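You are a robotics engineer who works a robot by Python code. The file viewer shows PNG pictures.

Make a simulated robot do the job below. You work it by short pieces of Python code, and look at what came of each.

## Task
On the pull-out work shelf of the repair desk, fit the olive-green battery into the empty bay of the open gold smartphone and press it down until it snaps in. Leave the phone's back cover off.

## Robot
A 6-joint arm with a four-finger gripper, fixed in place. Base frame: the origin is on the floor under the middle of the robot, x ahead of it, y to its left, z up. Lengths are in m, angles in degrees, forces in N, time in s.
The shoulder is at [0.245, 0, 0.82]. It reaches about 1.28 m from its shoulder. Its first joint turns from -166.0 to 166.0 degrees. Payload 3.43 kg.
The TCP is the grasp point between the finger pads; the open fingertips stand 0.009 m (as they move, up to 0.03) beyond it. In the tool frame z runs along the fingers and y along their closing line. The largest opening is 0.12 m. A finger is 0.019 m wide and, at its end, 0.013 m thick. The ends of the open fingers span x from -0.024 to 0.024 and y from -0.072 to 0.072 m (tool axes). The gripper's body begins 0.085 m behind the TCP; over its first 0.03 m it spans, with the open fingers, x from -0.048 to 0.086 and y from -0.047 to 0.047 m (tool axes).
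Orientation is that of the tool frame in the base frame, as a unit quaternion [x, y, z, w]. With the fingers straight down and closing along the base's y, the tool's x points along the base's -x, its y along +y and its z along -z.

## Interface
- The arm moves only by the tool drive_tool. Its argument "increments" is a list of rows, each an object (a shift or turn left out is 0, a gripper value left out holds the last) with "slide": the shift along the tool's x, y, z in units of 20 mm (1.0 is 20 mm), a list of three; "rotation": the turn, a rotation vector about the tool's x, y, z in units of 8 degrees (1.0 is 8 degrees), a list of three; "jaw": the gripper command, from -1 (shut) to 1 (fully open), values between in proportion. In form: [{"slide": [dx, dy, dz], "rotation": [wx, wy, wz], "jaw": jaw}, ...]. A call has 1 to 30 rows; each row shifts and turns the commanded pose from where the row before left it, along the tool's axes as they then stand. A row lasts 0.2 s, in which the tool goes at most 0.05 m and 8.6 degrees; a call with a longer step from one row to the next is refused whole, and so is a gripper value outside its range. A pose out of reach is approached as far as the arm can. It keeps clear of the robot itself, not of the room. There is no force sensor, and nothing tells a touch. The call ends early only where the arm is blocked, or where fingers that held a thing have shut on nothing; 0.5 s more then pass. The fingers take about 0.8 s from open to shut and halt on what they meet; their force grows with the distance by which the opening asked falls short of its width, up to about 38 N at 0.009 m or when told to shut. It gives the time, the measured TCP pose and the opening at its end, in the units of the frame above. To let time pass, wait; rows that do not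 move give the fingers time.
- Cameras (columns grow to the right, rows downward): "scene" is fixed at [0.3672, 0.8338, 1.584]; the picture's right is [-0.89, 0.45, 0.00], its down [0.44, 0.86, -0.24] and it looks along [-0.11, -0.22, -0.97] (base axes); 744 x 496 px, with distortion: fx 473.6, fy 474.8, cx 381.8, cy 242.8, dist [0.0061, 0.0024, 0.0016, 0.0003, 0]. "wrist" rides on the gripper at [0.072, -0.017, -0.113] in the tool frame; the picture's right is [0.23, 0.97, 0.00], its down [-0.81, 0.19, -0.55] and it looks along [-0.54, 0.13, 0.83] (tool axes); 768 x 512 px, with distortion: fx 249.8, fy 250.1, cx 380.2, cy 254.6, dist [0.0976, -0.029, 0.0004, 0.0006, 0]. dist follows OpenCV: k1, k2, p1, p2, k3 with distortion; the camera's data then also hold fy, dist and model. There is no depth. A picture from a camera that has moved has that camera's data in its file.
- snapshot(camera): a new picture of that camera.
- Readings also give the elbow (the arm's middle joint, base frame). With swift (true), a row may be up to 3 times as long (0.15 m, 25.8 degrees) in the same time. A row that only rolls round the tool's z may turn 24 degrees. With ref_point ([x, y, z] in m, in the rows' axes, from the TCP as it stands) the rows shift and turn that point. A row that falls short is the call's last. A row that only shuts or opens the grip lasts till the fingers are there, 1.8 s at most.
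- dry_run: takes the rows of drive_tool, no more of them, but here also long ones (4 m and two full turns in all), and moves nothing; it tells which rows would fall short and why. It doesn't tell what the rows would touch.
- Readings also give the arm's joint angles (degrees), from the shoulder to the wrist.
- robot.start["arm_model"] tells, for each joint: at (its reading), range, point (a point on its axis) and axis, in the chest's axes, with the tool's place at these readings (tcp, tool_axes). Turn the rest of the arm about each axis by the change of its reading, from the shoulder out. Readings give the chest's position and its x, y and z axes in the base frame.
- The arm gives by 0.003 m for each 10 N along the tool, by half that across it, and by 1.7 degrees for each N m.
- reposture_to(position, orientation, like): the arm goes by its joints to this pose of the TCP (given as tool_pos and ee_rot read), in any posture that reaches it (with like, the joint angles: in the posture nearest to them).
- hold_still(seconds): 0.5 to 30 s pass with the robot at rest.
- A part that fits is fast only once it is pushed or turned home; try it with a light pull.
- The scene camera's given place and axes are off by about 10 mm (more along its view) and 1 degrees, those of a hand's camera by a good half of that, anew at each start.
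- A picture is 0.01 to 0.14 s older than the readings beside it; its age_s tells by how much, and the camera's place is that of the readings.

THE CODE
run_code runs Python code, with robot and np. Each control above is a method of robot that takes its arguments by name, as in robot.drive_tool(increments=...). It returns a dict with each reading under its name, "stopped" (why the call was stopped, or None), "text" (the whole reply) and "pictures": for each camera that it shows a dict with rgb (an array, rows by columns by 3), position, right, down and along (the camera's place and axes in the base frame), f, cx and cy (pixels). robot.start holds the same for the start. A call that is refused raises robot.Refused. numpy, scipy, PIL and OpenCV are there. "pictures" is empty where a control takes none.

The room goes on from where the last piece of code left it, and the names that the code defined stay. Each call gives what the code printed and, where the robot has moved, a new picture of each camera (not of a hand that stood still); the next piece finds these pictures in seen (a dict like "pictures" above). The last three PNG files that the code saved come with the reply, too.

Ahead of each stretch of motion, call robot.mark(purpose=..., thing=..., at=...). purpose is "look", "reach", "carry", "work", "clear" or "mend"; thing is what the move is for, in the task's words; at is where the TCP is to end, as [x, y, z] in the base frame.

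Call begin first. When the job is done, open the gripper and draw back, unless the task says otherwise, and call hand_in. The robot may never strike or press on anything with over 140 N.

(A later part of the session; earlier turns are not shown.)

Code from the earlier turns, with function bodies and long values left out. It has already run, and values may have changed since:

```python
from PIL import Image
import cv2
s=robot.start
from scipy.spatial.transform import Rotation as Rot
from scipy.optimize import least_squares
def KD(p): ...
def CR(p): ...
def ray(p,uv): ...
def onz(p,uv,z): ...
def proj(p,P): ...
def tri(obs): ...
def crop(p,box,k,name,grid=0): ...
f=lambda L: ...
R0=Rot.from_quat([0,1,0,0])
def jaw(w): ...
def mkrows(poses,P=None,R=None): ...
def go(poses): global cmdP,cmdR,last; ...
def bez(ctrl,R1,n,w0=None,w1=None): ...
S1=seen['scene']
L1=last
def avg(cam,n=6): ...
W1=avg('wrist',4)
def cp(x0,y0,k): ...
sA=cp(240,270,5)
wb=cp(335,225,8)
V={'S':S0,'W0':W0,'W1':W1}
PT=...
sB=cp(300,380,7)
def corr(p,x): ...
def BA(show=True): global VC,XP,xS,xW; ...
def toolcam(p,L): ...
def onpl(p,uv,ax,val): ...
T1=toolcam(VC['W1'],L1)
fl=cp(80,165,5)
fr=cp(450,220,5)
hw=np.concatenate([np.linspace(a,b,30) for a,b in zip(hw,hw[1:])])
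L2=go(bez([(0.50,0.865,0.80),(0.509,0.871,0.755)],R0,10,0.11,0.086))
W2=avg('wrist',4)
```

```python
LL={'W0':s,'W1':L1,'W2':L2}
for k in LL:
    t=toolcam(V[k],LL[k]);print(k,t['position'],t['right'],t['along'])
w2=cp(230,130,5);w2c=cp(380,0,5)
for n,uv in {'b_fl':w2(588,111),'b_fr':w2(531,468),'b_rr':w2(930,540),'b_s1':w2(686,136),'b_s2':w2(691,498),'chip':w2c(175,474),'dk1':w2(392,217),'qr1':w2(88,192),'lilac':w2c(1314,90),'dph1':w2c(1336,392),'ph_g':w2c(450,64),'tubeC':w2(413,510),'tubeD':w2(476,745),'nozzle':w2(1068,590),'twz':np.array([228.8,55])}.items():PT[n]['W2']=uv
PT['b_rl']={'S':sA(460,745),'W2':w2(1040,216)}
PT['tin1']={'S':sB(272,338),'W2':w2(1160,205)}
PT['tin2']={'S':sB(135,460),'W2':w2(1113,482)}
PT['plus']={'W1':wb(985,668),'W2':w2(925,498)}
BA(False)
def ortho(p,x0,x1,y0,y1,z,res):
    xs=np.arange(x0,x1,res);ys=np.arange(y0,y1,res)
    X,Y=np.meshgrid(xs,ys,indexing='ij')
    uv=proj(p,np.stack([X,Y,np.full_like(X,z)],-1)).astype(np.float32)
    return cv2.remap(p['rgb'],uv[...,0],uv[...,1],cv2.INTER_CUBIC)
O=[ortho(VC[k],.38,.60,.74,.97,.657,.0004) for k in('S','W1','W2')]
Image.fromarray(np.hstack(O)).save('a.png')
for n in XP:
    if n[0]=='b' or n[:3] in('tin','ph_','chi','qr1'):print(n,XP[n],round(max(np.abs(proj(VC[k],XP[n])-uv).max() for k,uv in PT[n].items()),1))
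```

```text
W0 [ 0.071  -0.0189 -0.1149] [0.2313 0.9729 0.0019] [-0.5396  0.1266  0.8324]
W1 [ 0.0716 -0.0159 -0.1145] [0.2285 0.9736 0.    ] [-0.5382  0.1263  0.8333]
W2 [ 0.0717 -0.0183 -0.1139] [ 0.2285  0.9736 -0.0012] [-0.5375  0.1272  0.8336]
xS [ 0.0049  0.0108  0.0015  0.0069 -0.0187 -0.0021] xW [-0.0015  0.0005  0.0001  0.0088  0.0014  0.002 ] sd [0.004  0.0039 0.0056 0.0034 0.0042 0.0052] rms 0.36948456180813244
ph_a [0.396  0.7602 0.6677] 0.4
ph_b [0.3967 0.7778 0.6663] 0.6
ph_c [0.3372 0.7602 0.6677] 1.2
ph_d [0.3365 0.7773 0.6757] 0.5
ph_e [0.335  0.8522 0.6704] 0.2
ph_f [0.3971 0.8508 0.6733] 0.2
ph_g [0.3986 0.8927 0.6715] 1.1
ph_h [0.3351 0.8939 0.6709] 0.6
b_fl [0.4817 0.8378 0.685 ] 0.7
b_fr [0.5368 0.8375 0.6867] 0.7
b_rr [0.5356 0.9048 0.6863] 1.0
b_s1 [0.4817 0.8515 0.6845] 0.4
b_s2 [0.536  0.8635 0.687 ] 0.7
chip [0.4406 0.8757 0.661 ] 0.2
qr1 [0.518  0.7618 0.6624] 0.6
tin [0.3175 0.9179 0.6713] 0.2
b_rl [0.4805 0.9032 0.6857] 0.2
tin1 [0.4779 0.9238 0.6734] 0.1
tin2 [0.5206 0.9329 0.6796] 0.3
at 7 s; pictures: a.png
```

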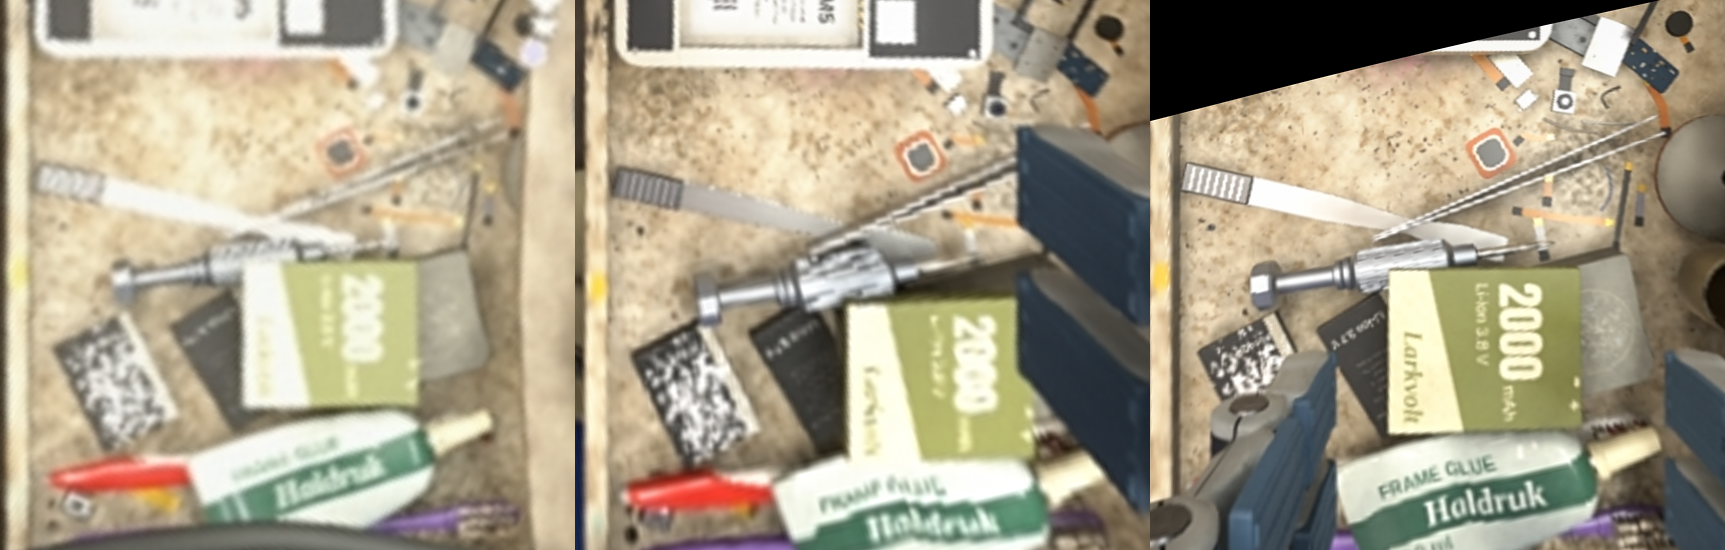

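```python
def gray(a):return cv2.cvtColor(a,cv2.COLOR_RGB2GRAY).astype(np.float32)
def match(pa,pb,X,half=.008,srch=.004,res=.0004,blur=1.0):
    A=gray(ortho(pa,X[0]-half,X[0]+half+res/2,X[1]-half,X[1]+half+res/2,X[2],res))
    h=half+srch
    B=gray(ortho(pb,X[0]-h,X[0]+h+res/2,X[1]-h,X[1]+h+res/2,X[2],res))
    if A.min()==0 or B.min()==0:return None,0
    A=cv2.GaussianBlur(A,(0,0),blur)-cv2.GaussianBlur(A,(0,0),8);B=cv2.GaussianBlur(B,(0,0),.7)-cv2.GaussianBlur(B,(0,0),8)
    C=cv2.matchTemplate(B,A,cv2.TM_CCOEFF_NORMED);i,j=np.unravel_index(C.argmax(),C.shape)
    if i in(0,C.shape[0]-1) or j in(0,C.shape[1]-1):return None,0
    sub=lambda a,b,c:(a-c)/(2*(a-2*b+c))
    di=i+sub(*C[i-1:i+2,j]);dj=j+sub(*C[i,j-1:j+2])
    return proj(pb,np.array(X)+[di*res-srch,dj*res-srch,0]),C.max()
FLAT=[]
cand=[(x,y) for x in(.418,.432) for y in np.arange(.762,.86,.013)]+[(.445,y) for y in(.81,.825,.84)]+[(x,y) for x in(.472,.487,.502) for y in(.762,.773)]+[(.473,.79),(.4406,.8757),(.465,.895),(.462,.91)]+[(x,y) for x in(.27,.29,.315) for y in(.762,.78,)]+[(.315,y) for y in(.8,.82,.84,.865)]
for i,(x,y) in enumerate(cand):
    X=np.array([x,y,.661]);ref='W2' if x>.4 else 'W1';o={ref:proj(VC[ref],X)};sc=[]
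    for k,b in(('W1',1.5),('S',2.5)):
        if k==ref:continue
        uv,c=match(VC[ref],VC[k],X,blur=b);sc.append(round(float(c),2))
        if c>.7:o[k]=uv
    if len(o)>1:PT['f%d'%i]=o;FLAT.append('f%d'%i)
    print(i,sc,end='; ')
for i,(x,y) in enumerate([(.49,.885),(.505,.885),(.518,.885),(.515,.848),(.495,.872)]):
    X=np.array([x,y,.686]);o={'W2':proj(VC['W2'],X)}
    for k,b in(('W1',1.5),('S',2.5)):
        uv,c=match(VC['W2'],VC[k],X,blur=b);print(round(float(c),2),end=' ')
        if c>.7:o[k]=uv
    if len(o)>1:PT['bt%d'%i]=o
gl=cp(270,170,12);gr=cp(420,205,12)
TIPS={'W1':(0.1195,np.array([fl(972,108),fl(977,280),fl(973,348),fl(975,480),fr(234,80),fr(162,208),fr(118,272),fr(66,378)])),
'W2':(0.0847,np.array([gl(568,185),gl(530,550),gl(515,712),gl(490,1005),gr(483,152),gr(340,462),gr(277,605),gr(160,855)]))}
SYM=[np.array([(253,391),(554,429)],float),np.array([fl(286,424),fr(812,572)]),np.array([fl(663,183),fr(504,256)]),np.array([w2(30,528),w2(1547,822)]),np.array([w2(222,345),w2(1352,585)])]
CMD={'W0':np.array(s['tool_pos']),'W1':np.array([.39,.77,.8]),'W2':np.array([.509,.871,.755])}
def BA2(show=()):
    global VC,XP,TC,TP,EX
    names=list(PT);wk=[k for k in V if k[0]=='W'];tk=list(TIPS)
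    ts=[toolcam(V[k],LL[k]) for k in wk]
    T0=dict(W1)
    for f_ in('position','right','down','along'):T0[f_]=np.mean([t[f_] for t in ts],0)
    T0=corr(T0,np.zeros(6));M0=CR(T0)
    meas={}
    for k in wk:
        Rc=Rot.from_matrix(CR(V[k]).T@M0);Rm=Rot.concatenate([Rc,Rot.from_quat(LL[k]['ee_rot'])]).mean()
        meas[k]=((V[k]['position']-Rm.apply(T0['position'])+LL[k]['tool_pos'])/2,Rm)
    X0=np.array([XP[n] if n in XP else tri([(VC.get(k,V[k]),uv) for k,uv in PT[n].items()])[0] for n in names])
    ob={k:([i for i,n in enumerate(names) if k in PT[n]],np.array([PT[n][k] for n in names if k in PT[n]])) for k in V}
    fi=[names.index(n) for n in FLAT];pi_=[i for i,n in enumerate(names) if n[:3]=='ph_']
    n1=12+6*len(wk);e0=np.r_[.66,.67,.023,.005,0,0,0,0,[.02]*len(tk)];n2=n1+len(e0);n3=n2+2*len(SYM)
    def cams(x):
        tc=corr(T0,x[6:12]);c={k:corr(V[k],x[:6]) for k in V if k[0]=='S'};tp={}
        for i,k in enumerate(wk):
            d=x[12+6*i:18+6*i];P=meas[k][0]+d[:3];R=Rot.from_rotvec(d[3:])*meas[k][1]
            q=dict(tc);q['position']=P+R.apply(tc['position']);q['right'],q['down'],q['along']=R.apply(CR(tc));c[k]=q;tp[k]=(P,R)
        return tc,c,tp
    def res(x):
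        X=x[n3:].reshape(-1,3);e=x[n1:n2];tc,c,tp=cams(x)
        r=[x[:6]/[.01,.01,.02,.017,.017,.017],x[6:12]/[.004,.004,.006,.008,.008,.008],(x[12:n1].reshape(-1,6)/[.0005,.0005,.0005,.0012,.0012,.0012]).ravel(),(X[fi,2]-e[0])/.0003,(X[pi_,2]-e[1])/.0003,[(e[8]-.009)/.0006,e[7]/.0004]]
        for k in wk:
            if k in CMD:r.append((tp[k][0]-CMD[k]-e[4:7])/(.001 if k=='W0' else .0004))
        for k,(ii,uv) in ob.items():
            if ii:r.append(((proj(c[k],X[ii])-uv)/0.35).ravel())
        for i,k in enumerate(tk):
            w,uv=TIPS[k];P=[(a,sg*(w/2+e[7]),e[8+i]) for sg in(-1,1) for a in(e[2],e[3],-e[3],-e[2])]
            r.append(np.nan_to_num((proj(tc,P)-uv)/0.5).ravel())
        for i,uv in enumerate(SYM):
            y,z=x[n2+2*i:n2+2*i+2];r.append(((proj(tc,[(.025,-y,z),(.025,y,z)])-uv)/0.8).ravel())
        return np.concatenate(r)
    s0=np.concatenate([onpl(T0,uv[1],0,.025)[1:] for uv in SYM])
    o=least_squares(res,np.r_[np.zeros(n1),e0,s0,X0.ravel()],loss='soft_l1',x_scale=0.01,f_scale=2)
    x=o.x;sd=np.sqrt(np.diag(np.linalg.inv(o.jac.T@o.jac)));TC,VC,TP=cams(x);XP=dict(zip(names,x[n3:].reshape(-1,3)));EX=x[n1:n2]
    print('\nxS',x[:6],'\nxW',x[6:12],sd[6:12],'rms',np.sqrt(np.mean(o.fun**2)));print('extras',EX,sd[n1:n2]);print('sym',x[n2:n3].reshape(-1,2))
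    for k in wk:print(k,TP[k][0],np.degrees((TP[k][1]*R0.inv()).as_rotvec()))
    for i,n in enumerate(names):
        if n.startswith(show):print(n,XP[n],np.round(1000*sd[n3+3*i:n3+3+3*i],1),round(max(np.abs(proj(VC[k],XP[n])-uv).max() for k,uv in PT[n].items()),1))
BA2(('b','ph','tin','lil'))
```

```text
0 [0.0, 0.0]; 1 [0.0, 0.0]; 2 [0.0, 0.0]; 3 [0.0, 0.0]; 4 [0.0, 0.0]; 5 [0.93, 0.89]; 6 [0.94, 0.86]; 7 [0.96, 0.94]; 8 [0.0, 0.0]; 9 [0.97, 0.94]; 10 [0.94, 0.91]; 11 [0.94, 0.92]; 12 [0.95, 0.94]; 13 [0.95, 0.92]; 14 [0.94, 0.91]; 15 [0.92, 0.92]; 16 [0.95, 0.92]; 17 [0.94, 0.92]; 18 [0.94, 0.91]; 19 [0.92, 0.87]; 20 [0.91, 0.95]; 21 [0.92, 0.86]; 22 [0.95, 0.94]; 23 [0.91, 0.84]; 24 [0.63, 0.54]; 25 [0.85, 0.81]; 26 [0.86, 0.86]; 27 [0.7, 0.88]; 28 [0.0, 0.64]; 29 [0.0]; 30 [0.0]; 31 [0.97]; 32 [0.92]; 33 [0.96]; 34 [0.92]; 35 [0.84]; 36 [0.84]; 37 [0.75]; 38 [0.88]; 0.92 0.82 0.81 0.89 0.83 0.87 0.83 0.73 0.89 0.93 
xS [ 0.0108  0.0057  0.0021  0.0104 -0.0181 -0.0021] 
xW [ 0.0001 -0.0047 -0.0022  0.0089 -0.0003  0.0005] [0.0002 0.0004 0.001  0.0017 0.0011 0.0009] rms 0.6748353929479816
extras [ 0.6578  0.6679  0.0231  0.0047 -0.0005 -0.0007  0.001   0.0001  0.009
  0.0235] [0.0012 0.0012 0.0002 0.0001 0.0005 0.0004 0.0005 0.0003 0.0006 0.0007]
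sym [[ 0.0307 -0.0881]
 [ 0.0723 -0.0554]
 [ 0.0715 -0.0217]
 [ 0.0552 -0.0408]
 [ 0.0541 -0.0078]]
W0 [0.0194 0.4567 0.9292] [0.0667 0.0935 0.0198]
W1 [0.3889 0.7692 0.8014] [0.1218 0.121  0.0092]
W2 [0.509  0.8703 0.7557] [0.1335 0.1152 0.1046]
ph_a [0.3898 0.7603 0.6678] [0.7 0.5 1.2] 0.2
ph_b [0.3902 0.7776 0.6677] [0.7 0.5 1.2] 1.0
ph_c [0.3313 0.7602 0.6678] [0.7 0.5 1.2] 0.7
ph_d [0.3311 0.7778 0.6679] [0.7 0.5 1.2] 0.3
ph_e [0.3292 0.8526 0.6678] [0.7 0.6 1.2] 0.2
ph_f [0.3923 0.8522 0.6679] [0.7 0.6 1.2] 0.4
ph_g [0.3925 0.8939 0.6681] [0.7 0.5 1.2] 1.0
ph_h [0.3294 0.8948 0.6679] [0.7 0.6 1.2] 0.6
b_fl [0.4764 0.8384 0.6833] [0.7 0.4 1.3] 0.6
b_fr [0.5316 0.8381 0.6851] [0.9 0.5 1.4] 0.7
b_rr [0.5308 0.9059 0.6841] [1.  0.6 1.6] 0.9
b_s1 [0.4764 0.8522 0.6828] [0.7 0.5 1.3] 0.4
b_s2 [0.531  0.8643 0.6851] [0.9 0.5 1.5] 0.8
lilac [0.3927 0.9447 0.7333] [0.6 0.6 1.2] 0.1
tin [0.3116 0.9189 0.6686] [0.7 0.9 1.7] 0.2
b_rl [0.475  0.9041 0.6848] [0.9 0.9 3. ] 0.1
tin1 [0.4723 0.9248 0.6725] [0.8 0.9 2.6] 0.0
tin2 [0.5152 0.9339 0.6787] [1.  0.8 2. ] 0.2
bt0 [0.4851 0.8863 0.6829] [0.8 0.5 1.5] 0.2
bt1 [0.5002 0.8863 0.6831] [0.8 0.6 1.5] 0.1
bt2 [0.5132 0.8862 0.6837] [0.9 0.6 1.5] 0.1
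bt3 [0.5092 0.8488 0.6858] [0.8 0.5 1.5] 0.1
bt4 [0.4901 0.873  0.6833] [0.8 0.5 1.5] 0.1
at 7 s; pictures: none, as the robot has not moved
```

```python
from scipy.ndimage import map_coordinates,gaussian_filter1d
def prof(p,A,B,w=.003,n=30,step=.00005):
    A=np.array(A,float);B=np.array(B,float);t=(B-A)/np.linalg.norm(B-A);nn=np.array([abs(t[1]),abs(t[0]),0.]).round()
    o=np.arange(-w,w+1e-9,step);P=np.linspace(A,B,n)[:,None]+o[None,:,None]*nn
    uv=proj(p,P);I=np.stack([map_coordinates(p['rgb'][...,c].astype(float),[uv[...,1],uv[...,0]],order=3) for c in range(3)],-1)
    return o,P,I,nn
def edge(p,A,B,w=.002,n=30,sign=0):
    o,P,I,nn=prof(p,A,B,w,n);G=gaussian_filter1d(I,3,axis=1,order=1)
    g=np.linalg.norm(G,axis=2) if sign==0 else sign*G.sum(2)
    Q=P[np.arange(n),g.argmax(1)];ax=int(nn[1]);a=Q[:,1-ax];b=Q[:,ax];m=a.mean()
    f_=least_squares(lambda c:(c[0]+c[1]*(a-m)-b)*1e4,[np.median(b),0],loss='cauchy').x
    return round(f_[0],5),round(np.degrees(f_[1])*(1 if ax else -1),2)
z=.6833;p=VC['W2']
print(edge(p,(.476,.841,z),(.4755,.902,z)),edge(p,(.532,.841,z),(.5315,.902,z)),edge(p,(.479,.838,z),(.529,.838,z)),edge(p,(.479,.905,z),(.529,.905,z)))
def gam(a,g):return (255*(a/255.)**g).astype(np.uint8)
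O=[gam(ortho(VC[k],.46,.545,.825,.945,z,.00016),.6) for k in('W1','W2')]
Image.fromarray(np.hstack(O)).save('a.png')
def grid(im,x0,y0,res,st=.005):
    im=im.copy()
    for x in np.arange(np.ceil(x0/st)*st,x0+im.shape[0]*res,st):
        i=int(round((x-x0)/res));cv2.line(im,(0,i),(12,i),(255,0,0),1);cv2.putText(im,'%.0f'%(x*1000),(14,i+4),0,.4,(255,0,0),1)
    for y in np.arange(np.ceil(y0/st)*st,y0+im.shape[1]*res,st):
        j=int(round((y-y0)/res));cv2.line(im,(j,0),(j,12),(255,0,0),1);cv2.putText(im,'%.0f'%(y*1000),(j-12,24),0,.4,(255,0,0),1)
    return im
Image.fromarray(grid(gam(ortho(VC['W1'],.32,.405,.75,.905,.6675,.0001),3),.32,.75,.0001)).save('b.png')
Image.fromarray(grid(gam(ortho(VC['S'],.32,.405,.75,.905,.6675,.0001),3),.32,.75,.0001)).save('c.png')
for k in('W1','W2'):
    o,P,I,nn=prof(VC[k],(.476,.87,z),(.4757,.885,z),.008,step=.0004);print(k,np.c_[o*1000,I.mean(0).round()][:26].T)
```

```text
(np.float64(0.47486), np.float64(-0.19)) (np.float64(0.53281), np.float64(0.81)) (np.float64(0.83745), np.float64(-2.78)) (np.float64(0.90557), np.float64(-0.18))
W1 [[ -8.   -7.6  -7.2  -6.8  -6.4  -6.   -5.6  -5.2  -4.8  -4.4  -4.   -3.6
   -3.2  -2.8  -2.4  -2.   -1.6  -1.2  -0.8  -0.4   0.    0.4   0.8   1.2
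    1.6   2. ]
 [ 57.   57.   56.   56.   56.   56.   56.   56.   58.   60.   63.   66.
   69.   73.   78.   87.   99.  115.  134.  152.  167.  179.  185.  188.
  189.  188. ]
 [ 52.   51.   51.   51.   50.   50.   51.   51.   53.   55.   58.   61.
   65.   69.   75.   84.   97.  113.  132.  151.  167.  179.  186.  189.
  190.  189. ]
 [ 40.   40.   40.   39.   38.   37.   36.   36.   35.   35.   36.   36.
   36.   37.   39.   44.   53.   66.   81.   96.  109.  117.  121.  123.
  122.  121. ]]
W2 [[ -8.   -7.6  -7.2  -6.8  -6.4  -6.   -5.6  -5.2  -4.8  -4.4  -4.   -3.6
   -3.2  -2.8  -2.4  -2.   -1.6  -1.2  -0.8  -0.4   0.    0.4   0.8   1.2
    1.6   2. ]
 [204.  204.  204.  205.  205.  206.  209.  210.  208.  209.  208.  203.
  201.  203.  206.  207.  210.  212.  210.  210.  213.  212.  210.  212.
  215.  218. ]
 [200.  200.  200.  201.  201.  202.  205.  206.  204.  205.  204.  199.
  196.  199.  202.  203.  206.  208.  206.  206.  209.  208.  207.  208.
  211.  214. ]
 [191.  191.  192.  192.  192.  193.  196.  197.  195.  196.  195.  190.
  187.  190.  193.  194.  197.  198.  196.  196.  199.  198.  197.  199.
  202.  205. ]]
at 7 s; pictures: a.png, b.png, c.png
```

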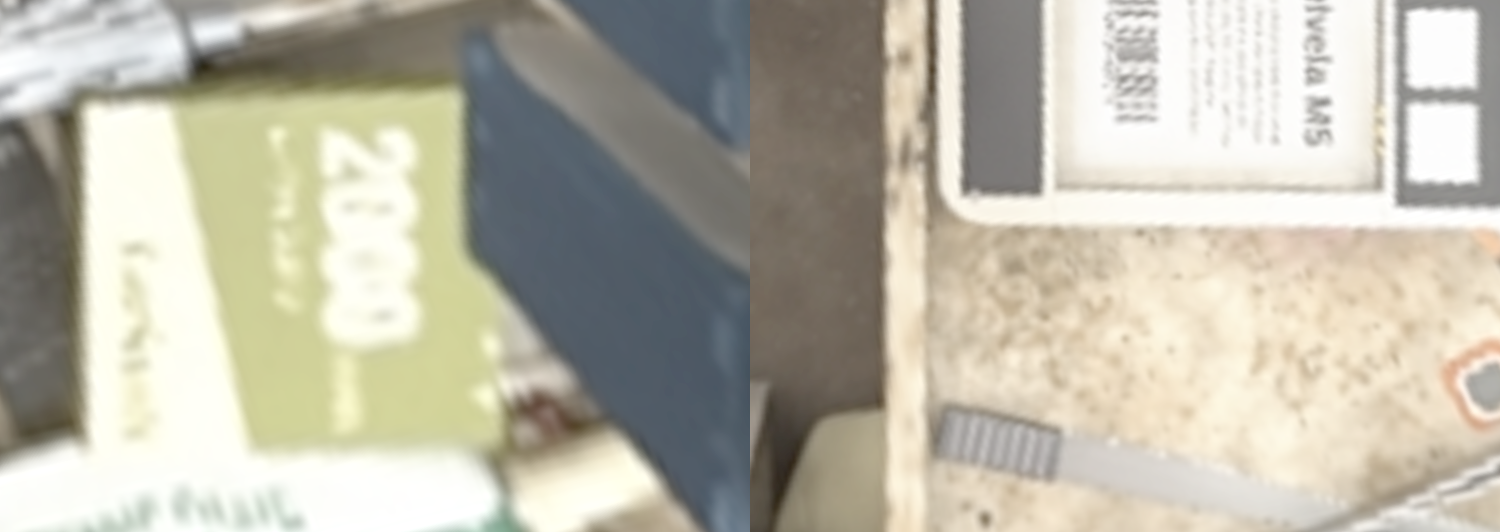

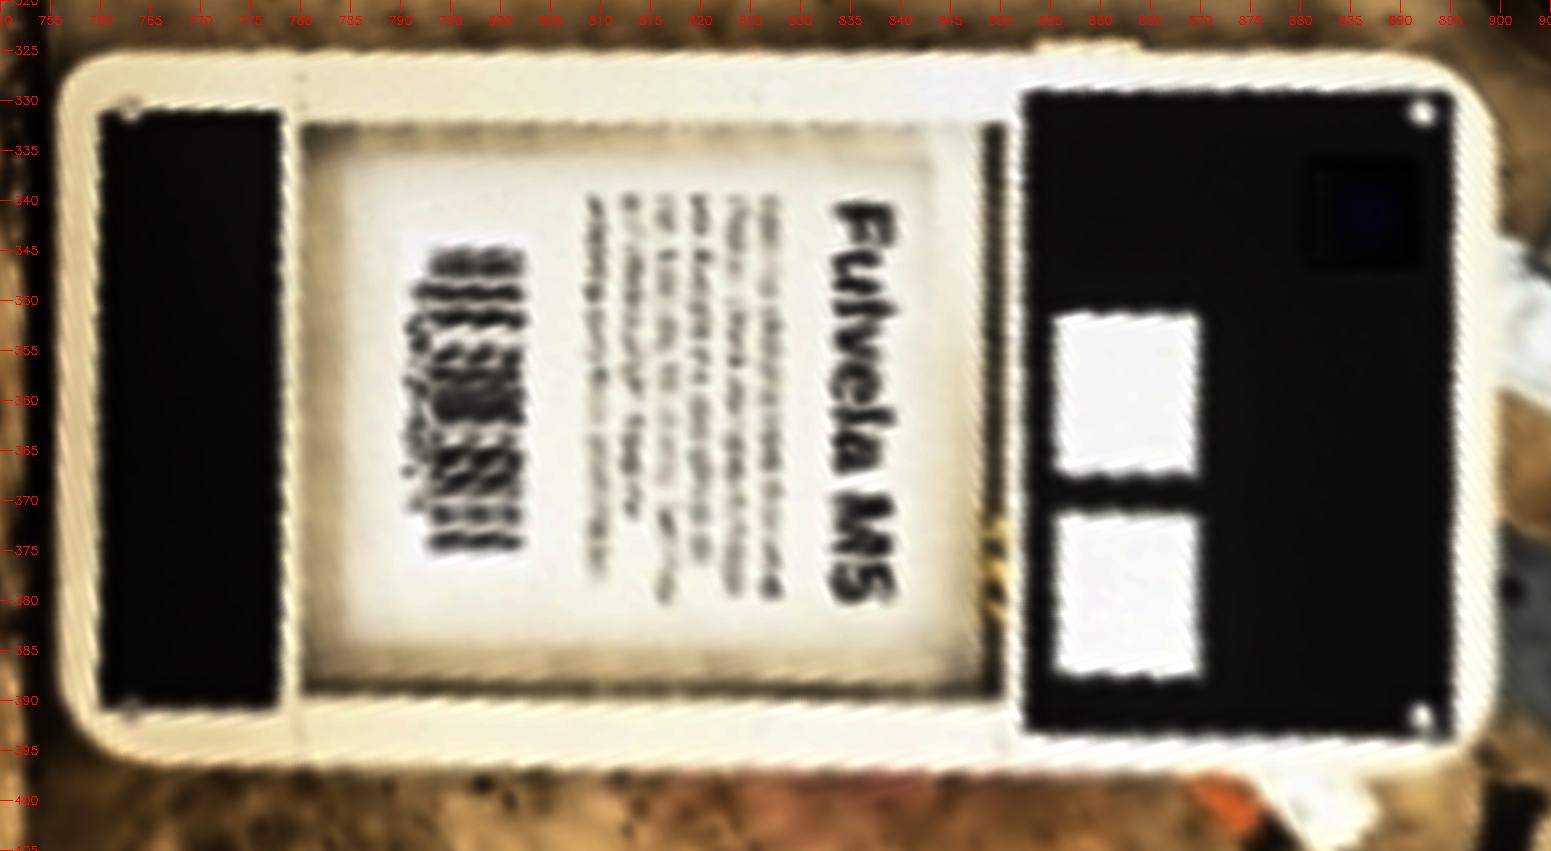

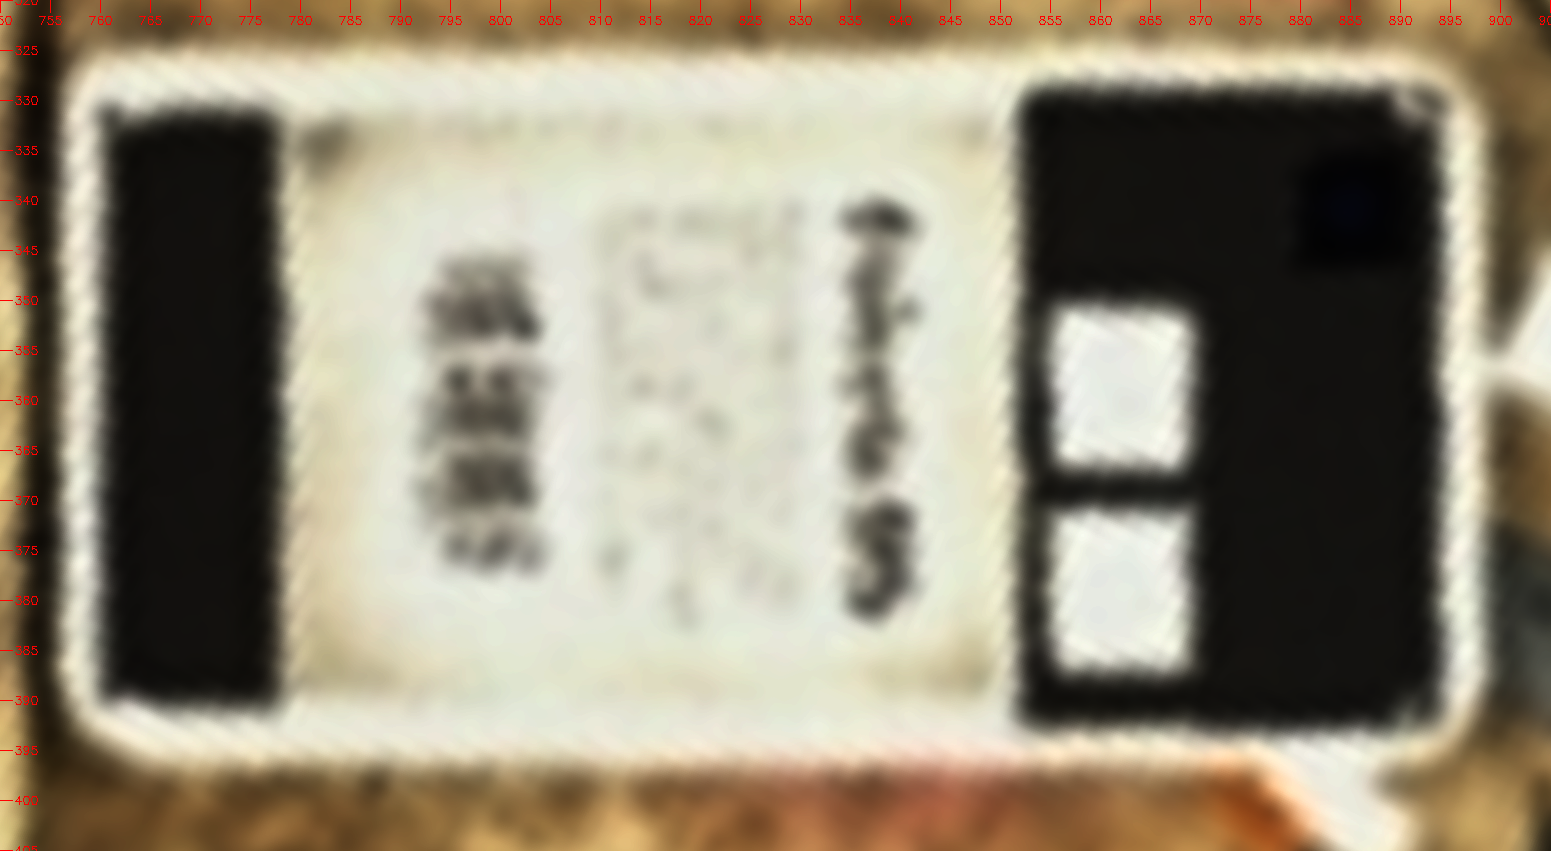

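```python
def fixrgb():
    for k in V:VC[k]['rgb']=V[k]['rgb']
fixrgb()
for k in('W2','S'):
    p=VC[k];print(edge(p,(.476,.855,z),(.4755,.902,z)),edge(p,(.532,.841,z),(.5315,.902,z)),edge(p,(.479,.838,z),(.529,.838,z)),edge(p,(.479,.905,z),(.529,.905,z)))
Image.fromarray(grid(gam(ortho(VC['W2'],.46,.545,.825,.945,z,.0001),.8),.46,.825,.0001)).save('a.png')
o,P,I,nn=prof(VC['W2'],(.476,.875,z),(.4757,.885,z),.006,step=.0004);print(np.c_[o*1000,I.mean(0).round()][:22].T)
p=VC['W1'];zp=.6678
print(edge(p,(.334,.760,zp),(.388,.760,zp),.001),edge(p,(.334,.778,zp),(.388,.778,zp),.001),edge(p,(.334,.852,zp),(.388,.852,zp),.001),edge(p,(.336,.895,zp),(.388,.895,zp),.001),edge(p,(.325,.77,zp),(.325,.85,zp),.0015),edge(p,(.397,.77,zp),(.397,.86,zp),.0015),edge(p,(.39,.785,zp),(.39,.845,zp),.001,sign=1))
```

```text
(np.float64(0.47551), np.float64(0.04)) (np.float64(0.53299), np.float64(0.11)) (np.float64(0.83801), np.float64(-0.2)) (np.float64(0.90545), np.float64(-0.71))
(np.float64(0.47541), np.float64(-1.11)) (np.float64(0.53205), np.float64(1.31)) (np.float64(0.83793), np.float64(-0.42)) (np.float64(0.90557), np.float64(0.68))
[[ -6.   -5.6  -5.2  -4.8  -4.4  -4.   -3.6  -3.2  -2.8  -2.4  -2.   -1.6
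   -1.2  -0.8  -0.4   0.    0.4   0.8   1.2   1.6   2.    2.4]
 [131.  107.  110.  128.  142.  143.  134.  121.  110.  103.  100.  101.
  106.  114.  127.  145.  162.  169.  168.  167.  167.  166. ]
 [125.  101.  103.  121.  135.  135.  126.  112.  101.   94.   91.   92.
   98.  107.  121.  142.  161.  168.  168.  168.  167.  167. ]
 [114.   89.   91.  108.  121.  121.  111.   97.   85.   77.   72.   69.
   69.   71.   78.   92.  107.  112.  111.  110.  109.  109. ]]
(np.float64(0.76011), np.float64(-0.01)) (np.float64(0.77782), np.float64(-0.03)) (np.float64(0.85247), np.float64(0.16)) (np.float64(0.89494), np.float64(-0.13)) (np.float64(0.32498), np.float64(0.01)) (np.float64(0.39696), np.float64(-0.48)) (np.float64(0.38972), np.float64(-0.52))
at 7 s; pictures: a.png
```

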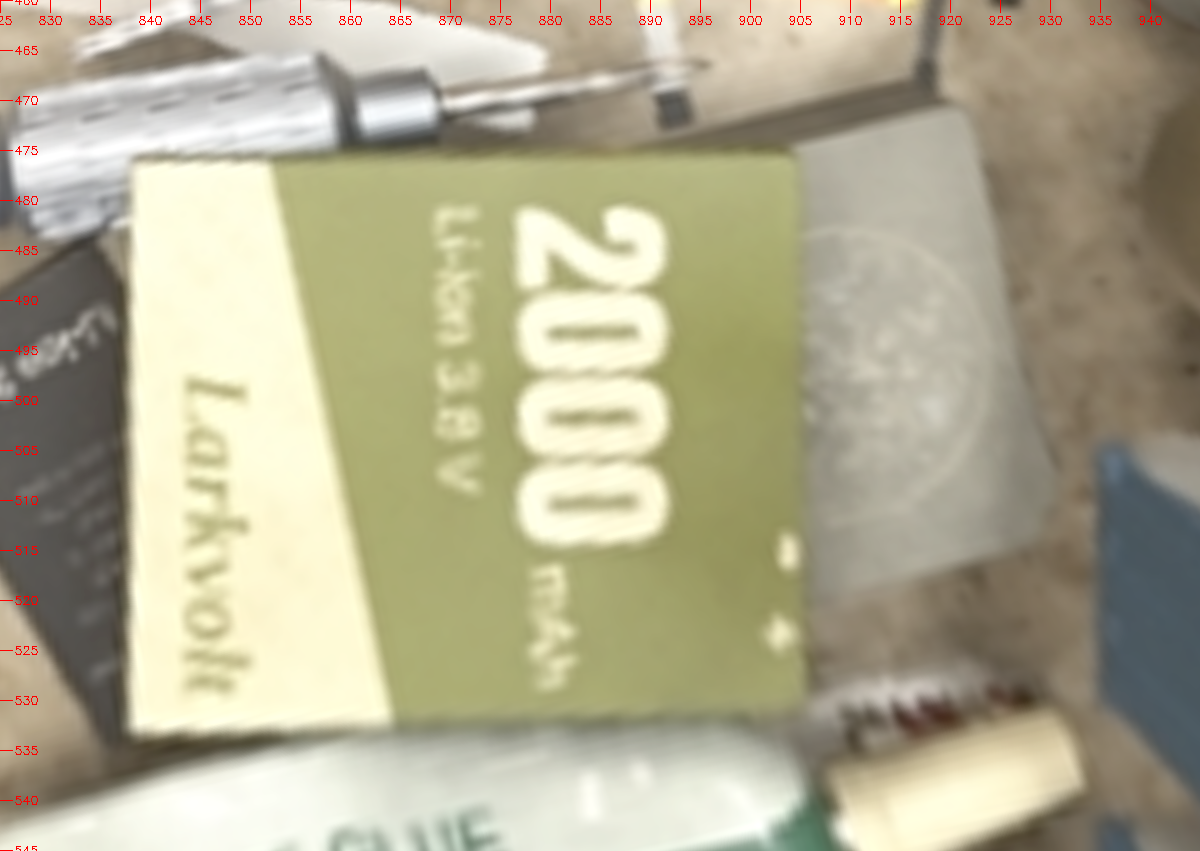

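```python
def planefit(ka,kb,c,hx,hy,z0,mask=None,free=True):
    # render ka (sharp) into kb, on plane z0+gx dx+gy dy
    pa,pb=VC[ka],VC[kb]
    cs=proj(pb,[(c[0]+a*hx,c[1]+b*hy,z0) for a in(-1,1) for b in(-1,1)])
    u0,v0=(cs.min(0)-6).astype(int);u1,v1=(cs.max(0)+7).astype(int);k=3
    U,Vv=np.meshgrid(u0+(np.arange((u1-u0)*k)-1)/k,v0+(np.arange((v1-v0)*k)-1)/k)
    d=ray(pb,np.c_[U.ravel(),Vv.ravel()]).reshape(U.shape+(3,));o=pb['position']
    def pts(x):
        n=np.array([-x[1],-x[2],1]);t=(np.array([c[0],c[1],x[0]])-o)@n/(d@n);return o+d*t[...,None]
    P=pts([z0,0,0])[1::k,1::k];m=(abs(P[...,0]-c[0])<hx)&(abs(P[...,1]-c[1])<hy)
    if mask is not None:m&=mask(P)
    A=gray(pa['rgb']);B=gray(pb['rgb'])[v0:v1,u0:u1]
    from scipy.ndimage import gaussian_filter,spline_filter
    As=spline_filter(A)
    def res(x):
        y=x if free else [x[0],0,0]
        uv=proj(pa,pts(y));I=map_coordinates(As,[uv[...,1],uv[...,0]],prefilter=False)
        I=gaussian_filter((np.clip(I,1,300)/255)**2.2,x[3]*k)[1::k,1::k][m]**(1/2.2)
        Dm=np.c_[np.ones(len(I)),I,I**2,I**3,P[m][:,0],P[m][:,1]]
        return Dm@np.linalg.lstsq(Dm,B[m],rcond=None)[0]-B[m]
    r=least_squares(res,[z0,0.001,0.001,.5],x_scale=[.001,.02,.02,.2],diff_step=None,loss='soft_l1',f_scale=5)
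    return r.x,np.sqrt(np.mean(r.fun**2))
print(planefit('W2','W1',(.504,.8715),.026,.032,.684,lambda P:P[...,1]<.895))
print(planefit('W2','W1',(.504,.8715),.026,.032,.684,lambda P:P[...,1]<.895,False))
print(planefit('W2','W1',(.504,.8715),.026,.035,.684,lambda P:(P[...,1]<.895)&((P[...,0]>.488)|(P[...,1]>.841))))
for c,hx,hy in[((.488,.884),.009,.011),((.507,.884),.009,.011),((.522,.881),.008,.006),((.513,.847),.017,.006),((.495,.87),.016,.004),((.485,.854),.007,.005),((.522,.862),.007,.005)]:print(c,planefit('W2','W1',c,hx,hy,.684,free=False))
```

```text
(array([ 0.6839,  0.0349, -0.0205,  0.6609]), np.float64(6.567582858951526))
(array([ 0.6837, 13.6811,  0.001 ,  0.7142]), np.float64(7.279735638215298))
(array([ 0.684 ,  0.026 , -0.0336,  0.5879]), np.float64(7.0503641903269285))
(0.488, 0.884) (array([ 0.6831, -0.0524,  0.001 ,  0.575 ]), np.float64(5.18789061873035))
(0.507, 0.884) (array([ 0.6835, 13.681 ,  0.001 ,  0.7275]), np.float64(5.249820868423715))
(0.522, 0.881) (array([0.6838, 0.001 , 0.001 , 0.625 ]), np.float64(3.438589342114413))
(0.513, 0.847) (array([  0.6856, -13.6682,   0.001 ,   0.3592]), np.float64(7.4886222103691376))
(0.495, 0.87) (array([0.6837, 0.0142, 0.001 , 0.4351]), np.float64(8.023456044886002))
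(0.485, 0.854) (array([0.6842, 0.0271, 0.001 , 0.3028]), np.float64(2.2150831904708483))
(0.522, 0.862) (array([0.6848, 0.001 , 0.001 , 0.4721]), np.float64(1.0682560940953614))
at 7 s; pictures: none, as the robot has not moved
```

```python
for c,hx,hy in[((.48,.765),.012,.01),((.503,.768),.008,.01),((.473,.79),.007,.008),((.43,.79),.007,.012),((.435,.82),.012,.012),((.435,.85),.012,.012),((.436,.877),.009,.009),((.458,.893),.006,.01),((.525,.785),.012,.012),((.54,.825),.007,.007),((.40,.915),.012,.012),((.617,.875),.01,.015)]:print(c,planefit('W2','W1',c,hx,hy,.658,free=False))
O=[ortho(VC[k],.465,.545,.828,.915,.6838,.0002) for k in('W1','W2','S','W0')]
Image.fromarray(np.vstack([np.hstack(O[:2]),np.hstack(O[2:])])).resize((1305,1200),Image.BICUBIC).save('a.png')
g=[gray(ortho(VC[k],.465,.545,.828,.915,.6838,.00008)).astype(np.uint8) for k in('W1','W2')]
Image.fromarray(np.dstack([g[0],g[1],g[1]])).save('b.png')
```

```text
(0.48, 0.765) (array([0.6577, 0.0038, 0.001 , 0.4353]), np.float64(3.6102400879548537))
(0.503, 0.768) (array([ 0.6586, -9.8627,  0.001 ,  0.375 ]), np.float64(16.115146308619792))
(0.473, 0.79) (array([ 0.6578, -0.0013,  0.001 ,  0.6102]), np.float64(3.9392324490926316))
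(0.43, 0.79) (array([  0.6576, -13.1591,   0.001 ,   0.3936]), np.float64(3.113811402816994))
(0.435, 0.82) (array([  0.6576, -13.156 ,   0.001 ,   0.4732]), np.float64(2.2818654007759913))
(0.435, 0.85) (array([0.6577, 0.0069, 0.001 , 0.5164]), np.float64(3.7918611657011176))
(0.436, 0.877) (array([0.6591, 0.009 , 0.001 , 0.4197]), np.float64(12.272627456399993))
(0.458, 0.893) (array([0.6587, 0.001 , 0.001 , 0.4222]), np.float64(18.308461242783693))
(0.525, 0.785) (array([ 0.656 ,  0.001 ,  0.001 , 33.3858]), np.float64(41.45287330927279))
(0.54, 0.825) (array([  0.6585, -13.1591,   0.001 ,   0.5886]), np.float64(4.630434824497786))
(0.4, 0.915) (array([ 0.6587,  0.001 ,  0.001 , -1.5376]), np.float64(27.194940424591795))
(0.617, 0.875) (array([0.6621, 0.001 , 0.001 , 0.6903]), np.float64(11.010029286800663))
at 7 s; pictures: a.png, b.png
```

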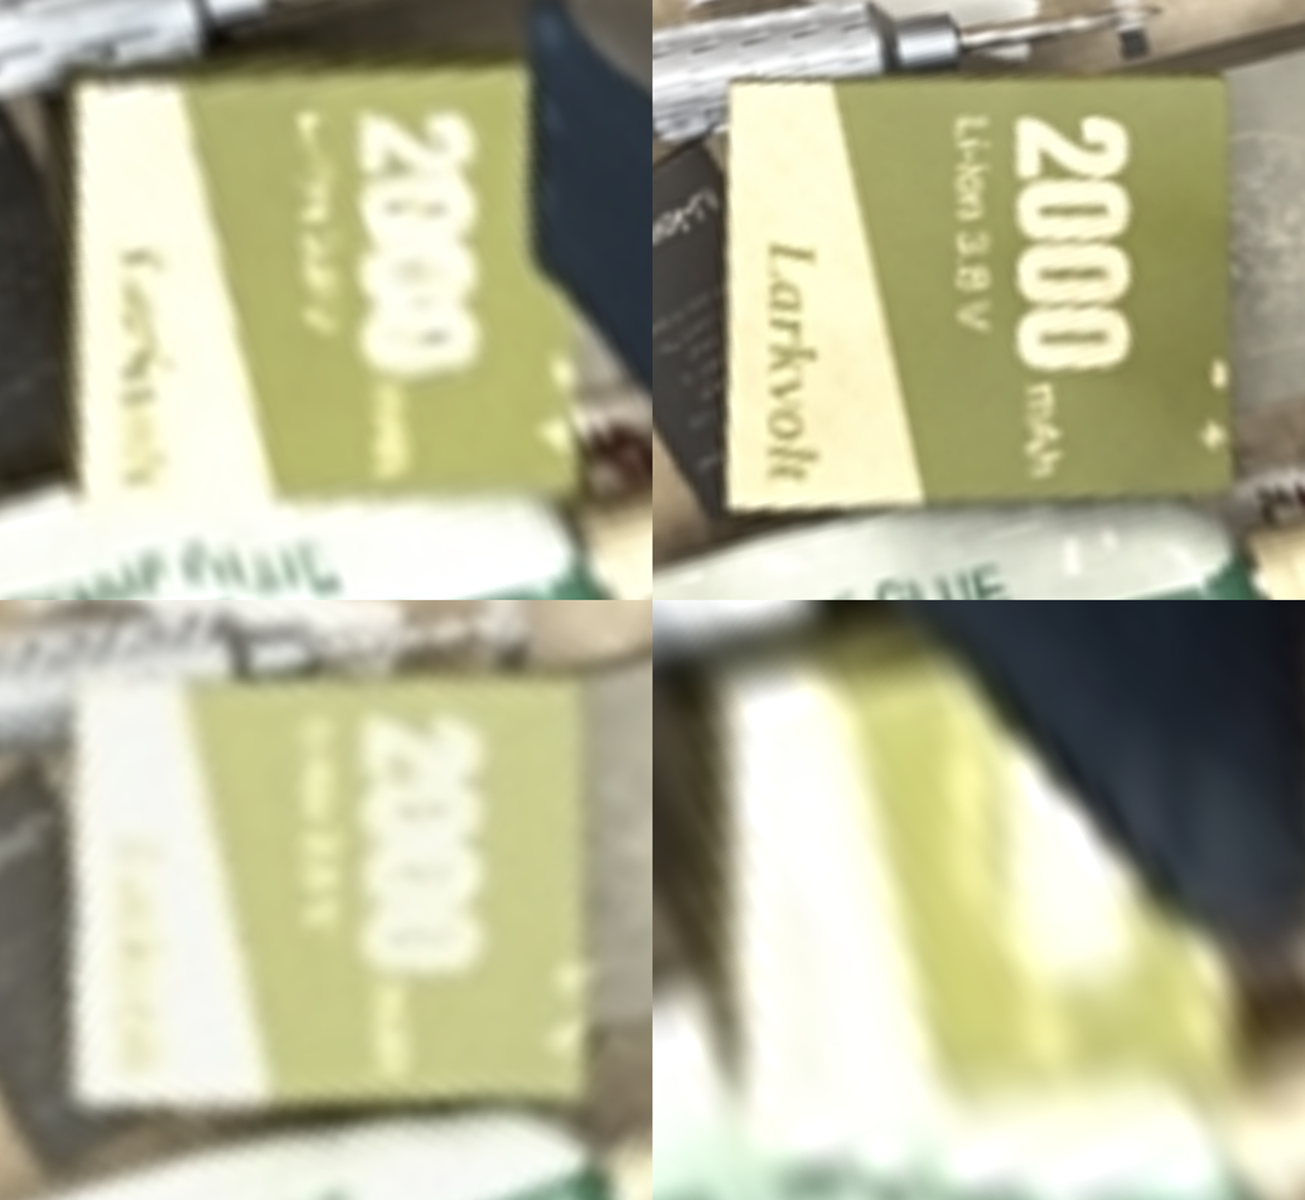

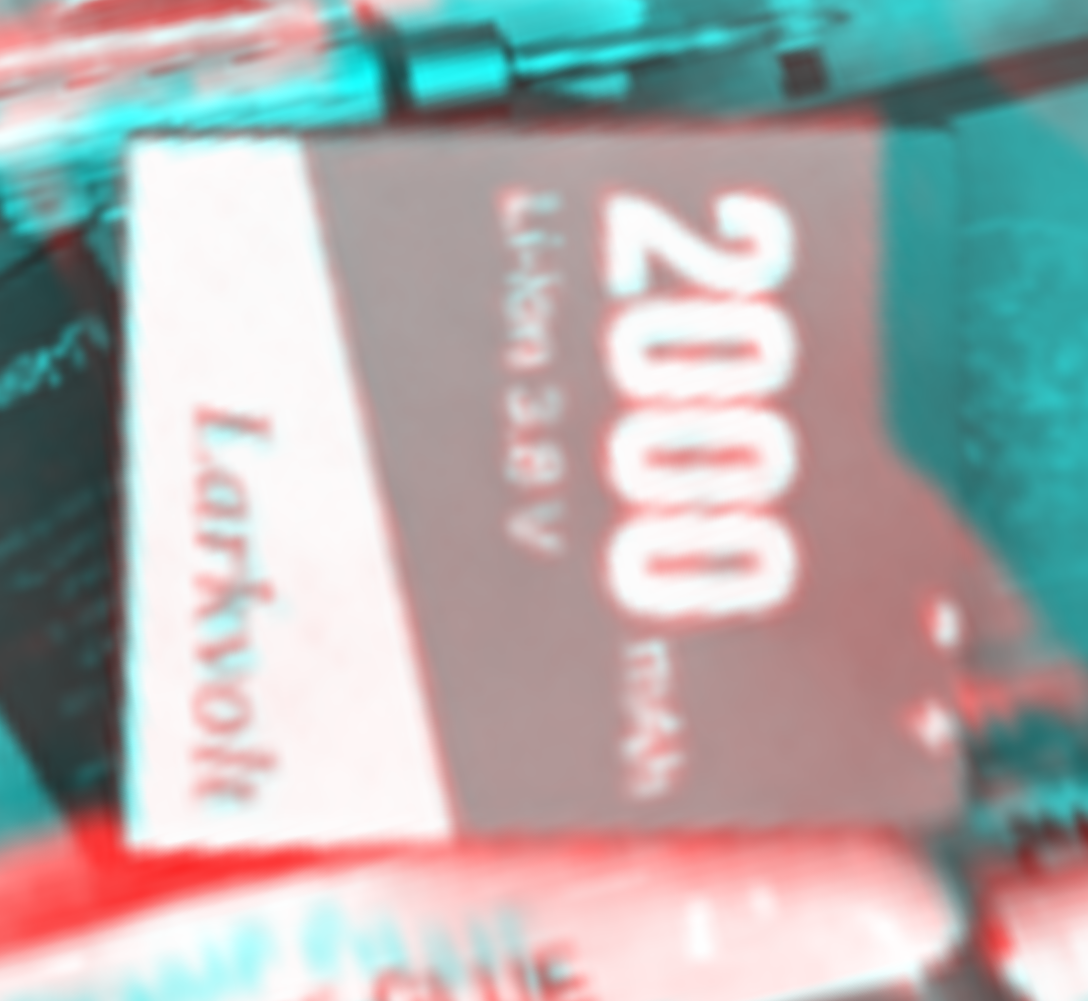

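```python
def onplane(p,uv,c,n):
    d=ray(p,uv);o=p['position'];return o+d*(((np.array(c)-o)@n)/(d@n))[...,None]
nb=np.array([-.016,.05,1]);nb/=np.linalg.norm(nb)
cs=proj(VC['W2'],[(.4756,.8382,z),(.5332,.8379,z),(.5314,.9058,z),(.4756,.9050,z)])
Q=onplane(VC['W2'],cs,(.504,.8715,.6841),nb);print(Q,Q.mean(0),np.linalg.norm(Q-np.roll(Q,1,0),axis=1))
cB=Q.mean(0);ex=Q[1]+Q[2]-Q[0]-Q[3];ey=Q[2]+Q[3]-Q[0]-Q[1]
print(np.degrees(np.arctan2(ex[1],ex[0])),np.degrees(np.arctan2(-ey[0],ey[1])))
Rt=Rot.from_rotvec(np.cross([0,0,1],nb))
Rbias=Rot.from_rotvec(np.radians([-.12,-.11,-.05]))
Rg=Rbias*Rt*R0
def tipz(w):return -.0881+np.sqrt(.0531**2-(w/2+.0127-.0307)**2)+.0644
OFF=np.array([0,-.0007,.0008])
Pg=cB+nb*(tipz(.0675)-.0035)-OFF;print(Pg,tipz(.0675))
P3=Pg+nb*.003
robot.mark(purpose='reach',thing='olive-green battery',at=Pg.tolist())
L3=go(bez([P3+[0,0,.02],P3],Rg,8,.083,.079))
W3=avg('wrist',4);V['W3']=W3;LL['W3']=L3;CMD['W3']=P3
crop(W3,(290,165,500,320),7,'a.png')
```

```text
[[0.4751 0.8383 0.6853]
 [0.5316 0.8381 0.6862]
 [0.5317 0.9059 0.6828]
 [0.4759 0.9054 0.682 ]] [0.5036 0.8719 0.6841] [0.0671 0.0565 0.0679 0.0558]
0.16311473896803577 -0.33743505254416634
[0.5032 0.8738 0.7067] 0.027010427921680964
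clock: 9.1
tool_pos: [0.5018, 0.8722, 0.7123]
ee_rot: [0.0, 1.0, -0.023, 0.011]
gripper_width: 0.0787
joint angles: [-74.9, 53.8, 0.0, 110.3, -2.6, 92.1, 74.7]
elbow: [0.3495, 0.3874, 1.1146]
joints allow a turn about the tool's z of: [90.0, -240.0]
chest position: [0.256, -0.0001, 0.8161]
chest axes: [[0.9999, 0.0, -0.0133], [0.0, 1.0, -0.0001], [0.0133, 0.0001, 0.9999]]
stopped None cmd [0.5032 0.874  0.7097] err mm [-1.3596 -1.7673  2.5549] rot err [ 0.3456 -0.2347  0.061 ]
[array([0.4275, 0.8614, 0.8246]), array([0.4275, 0.8614, 0.8246])] taken
at 9 s; pictures: scene, wrist, a.png
```

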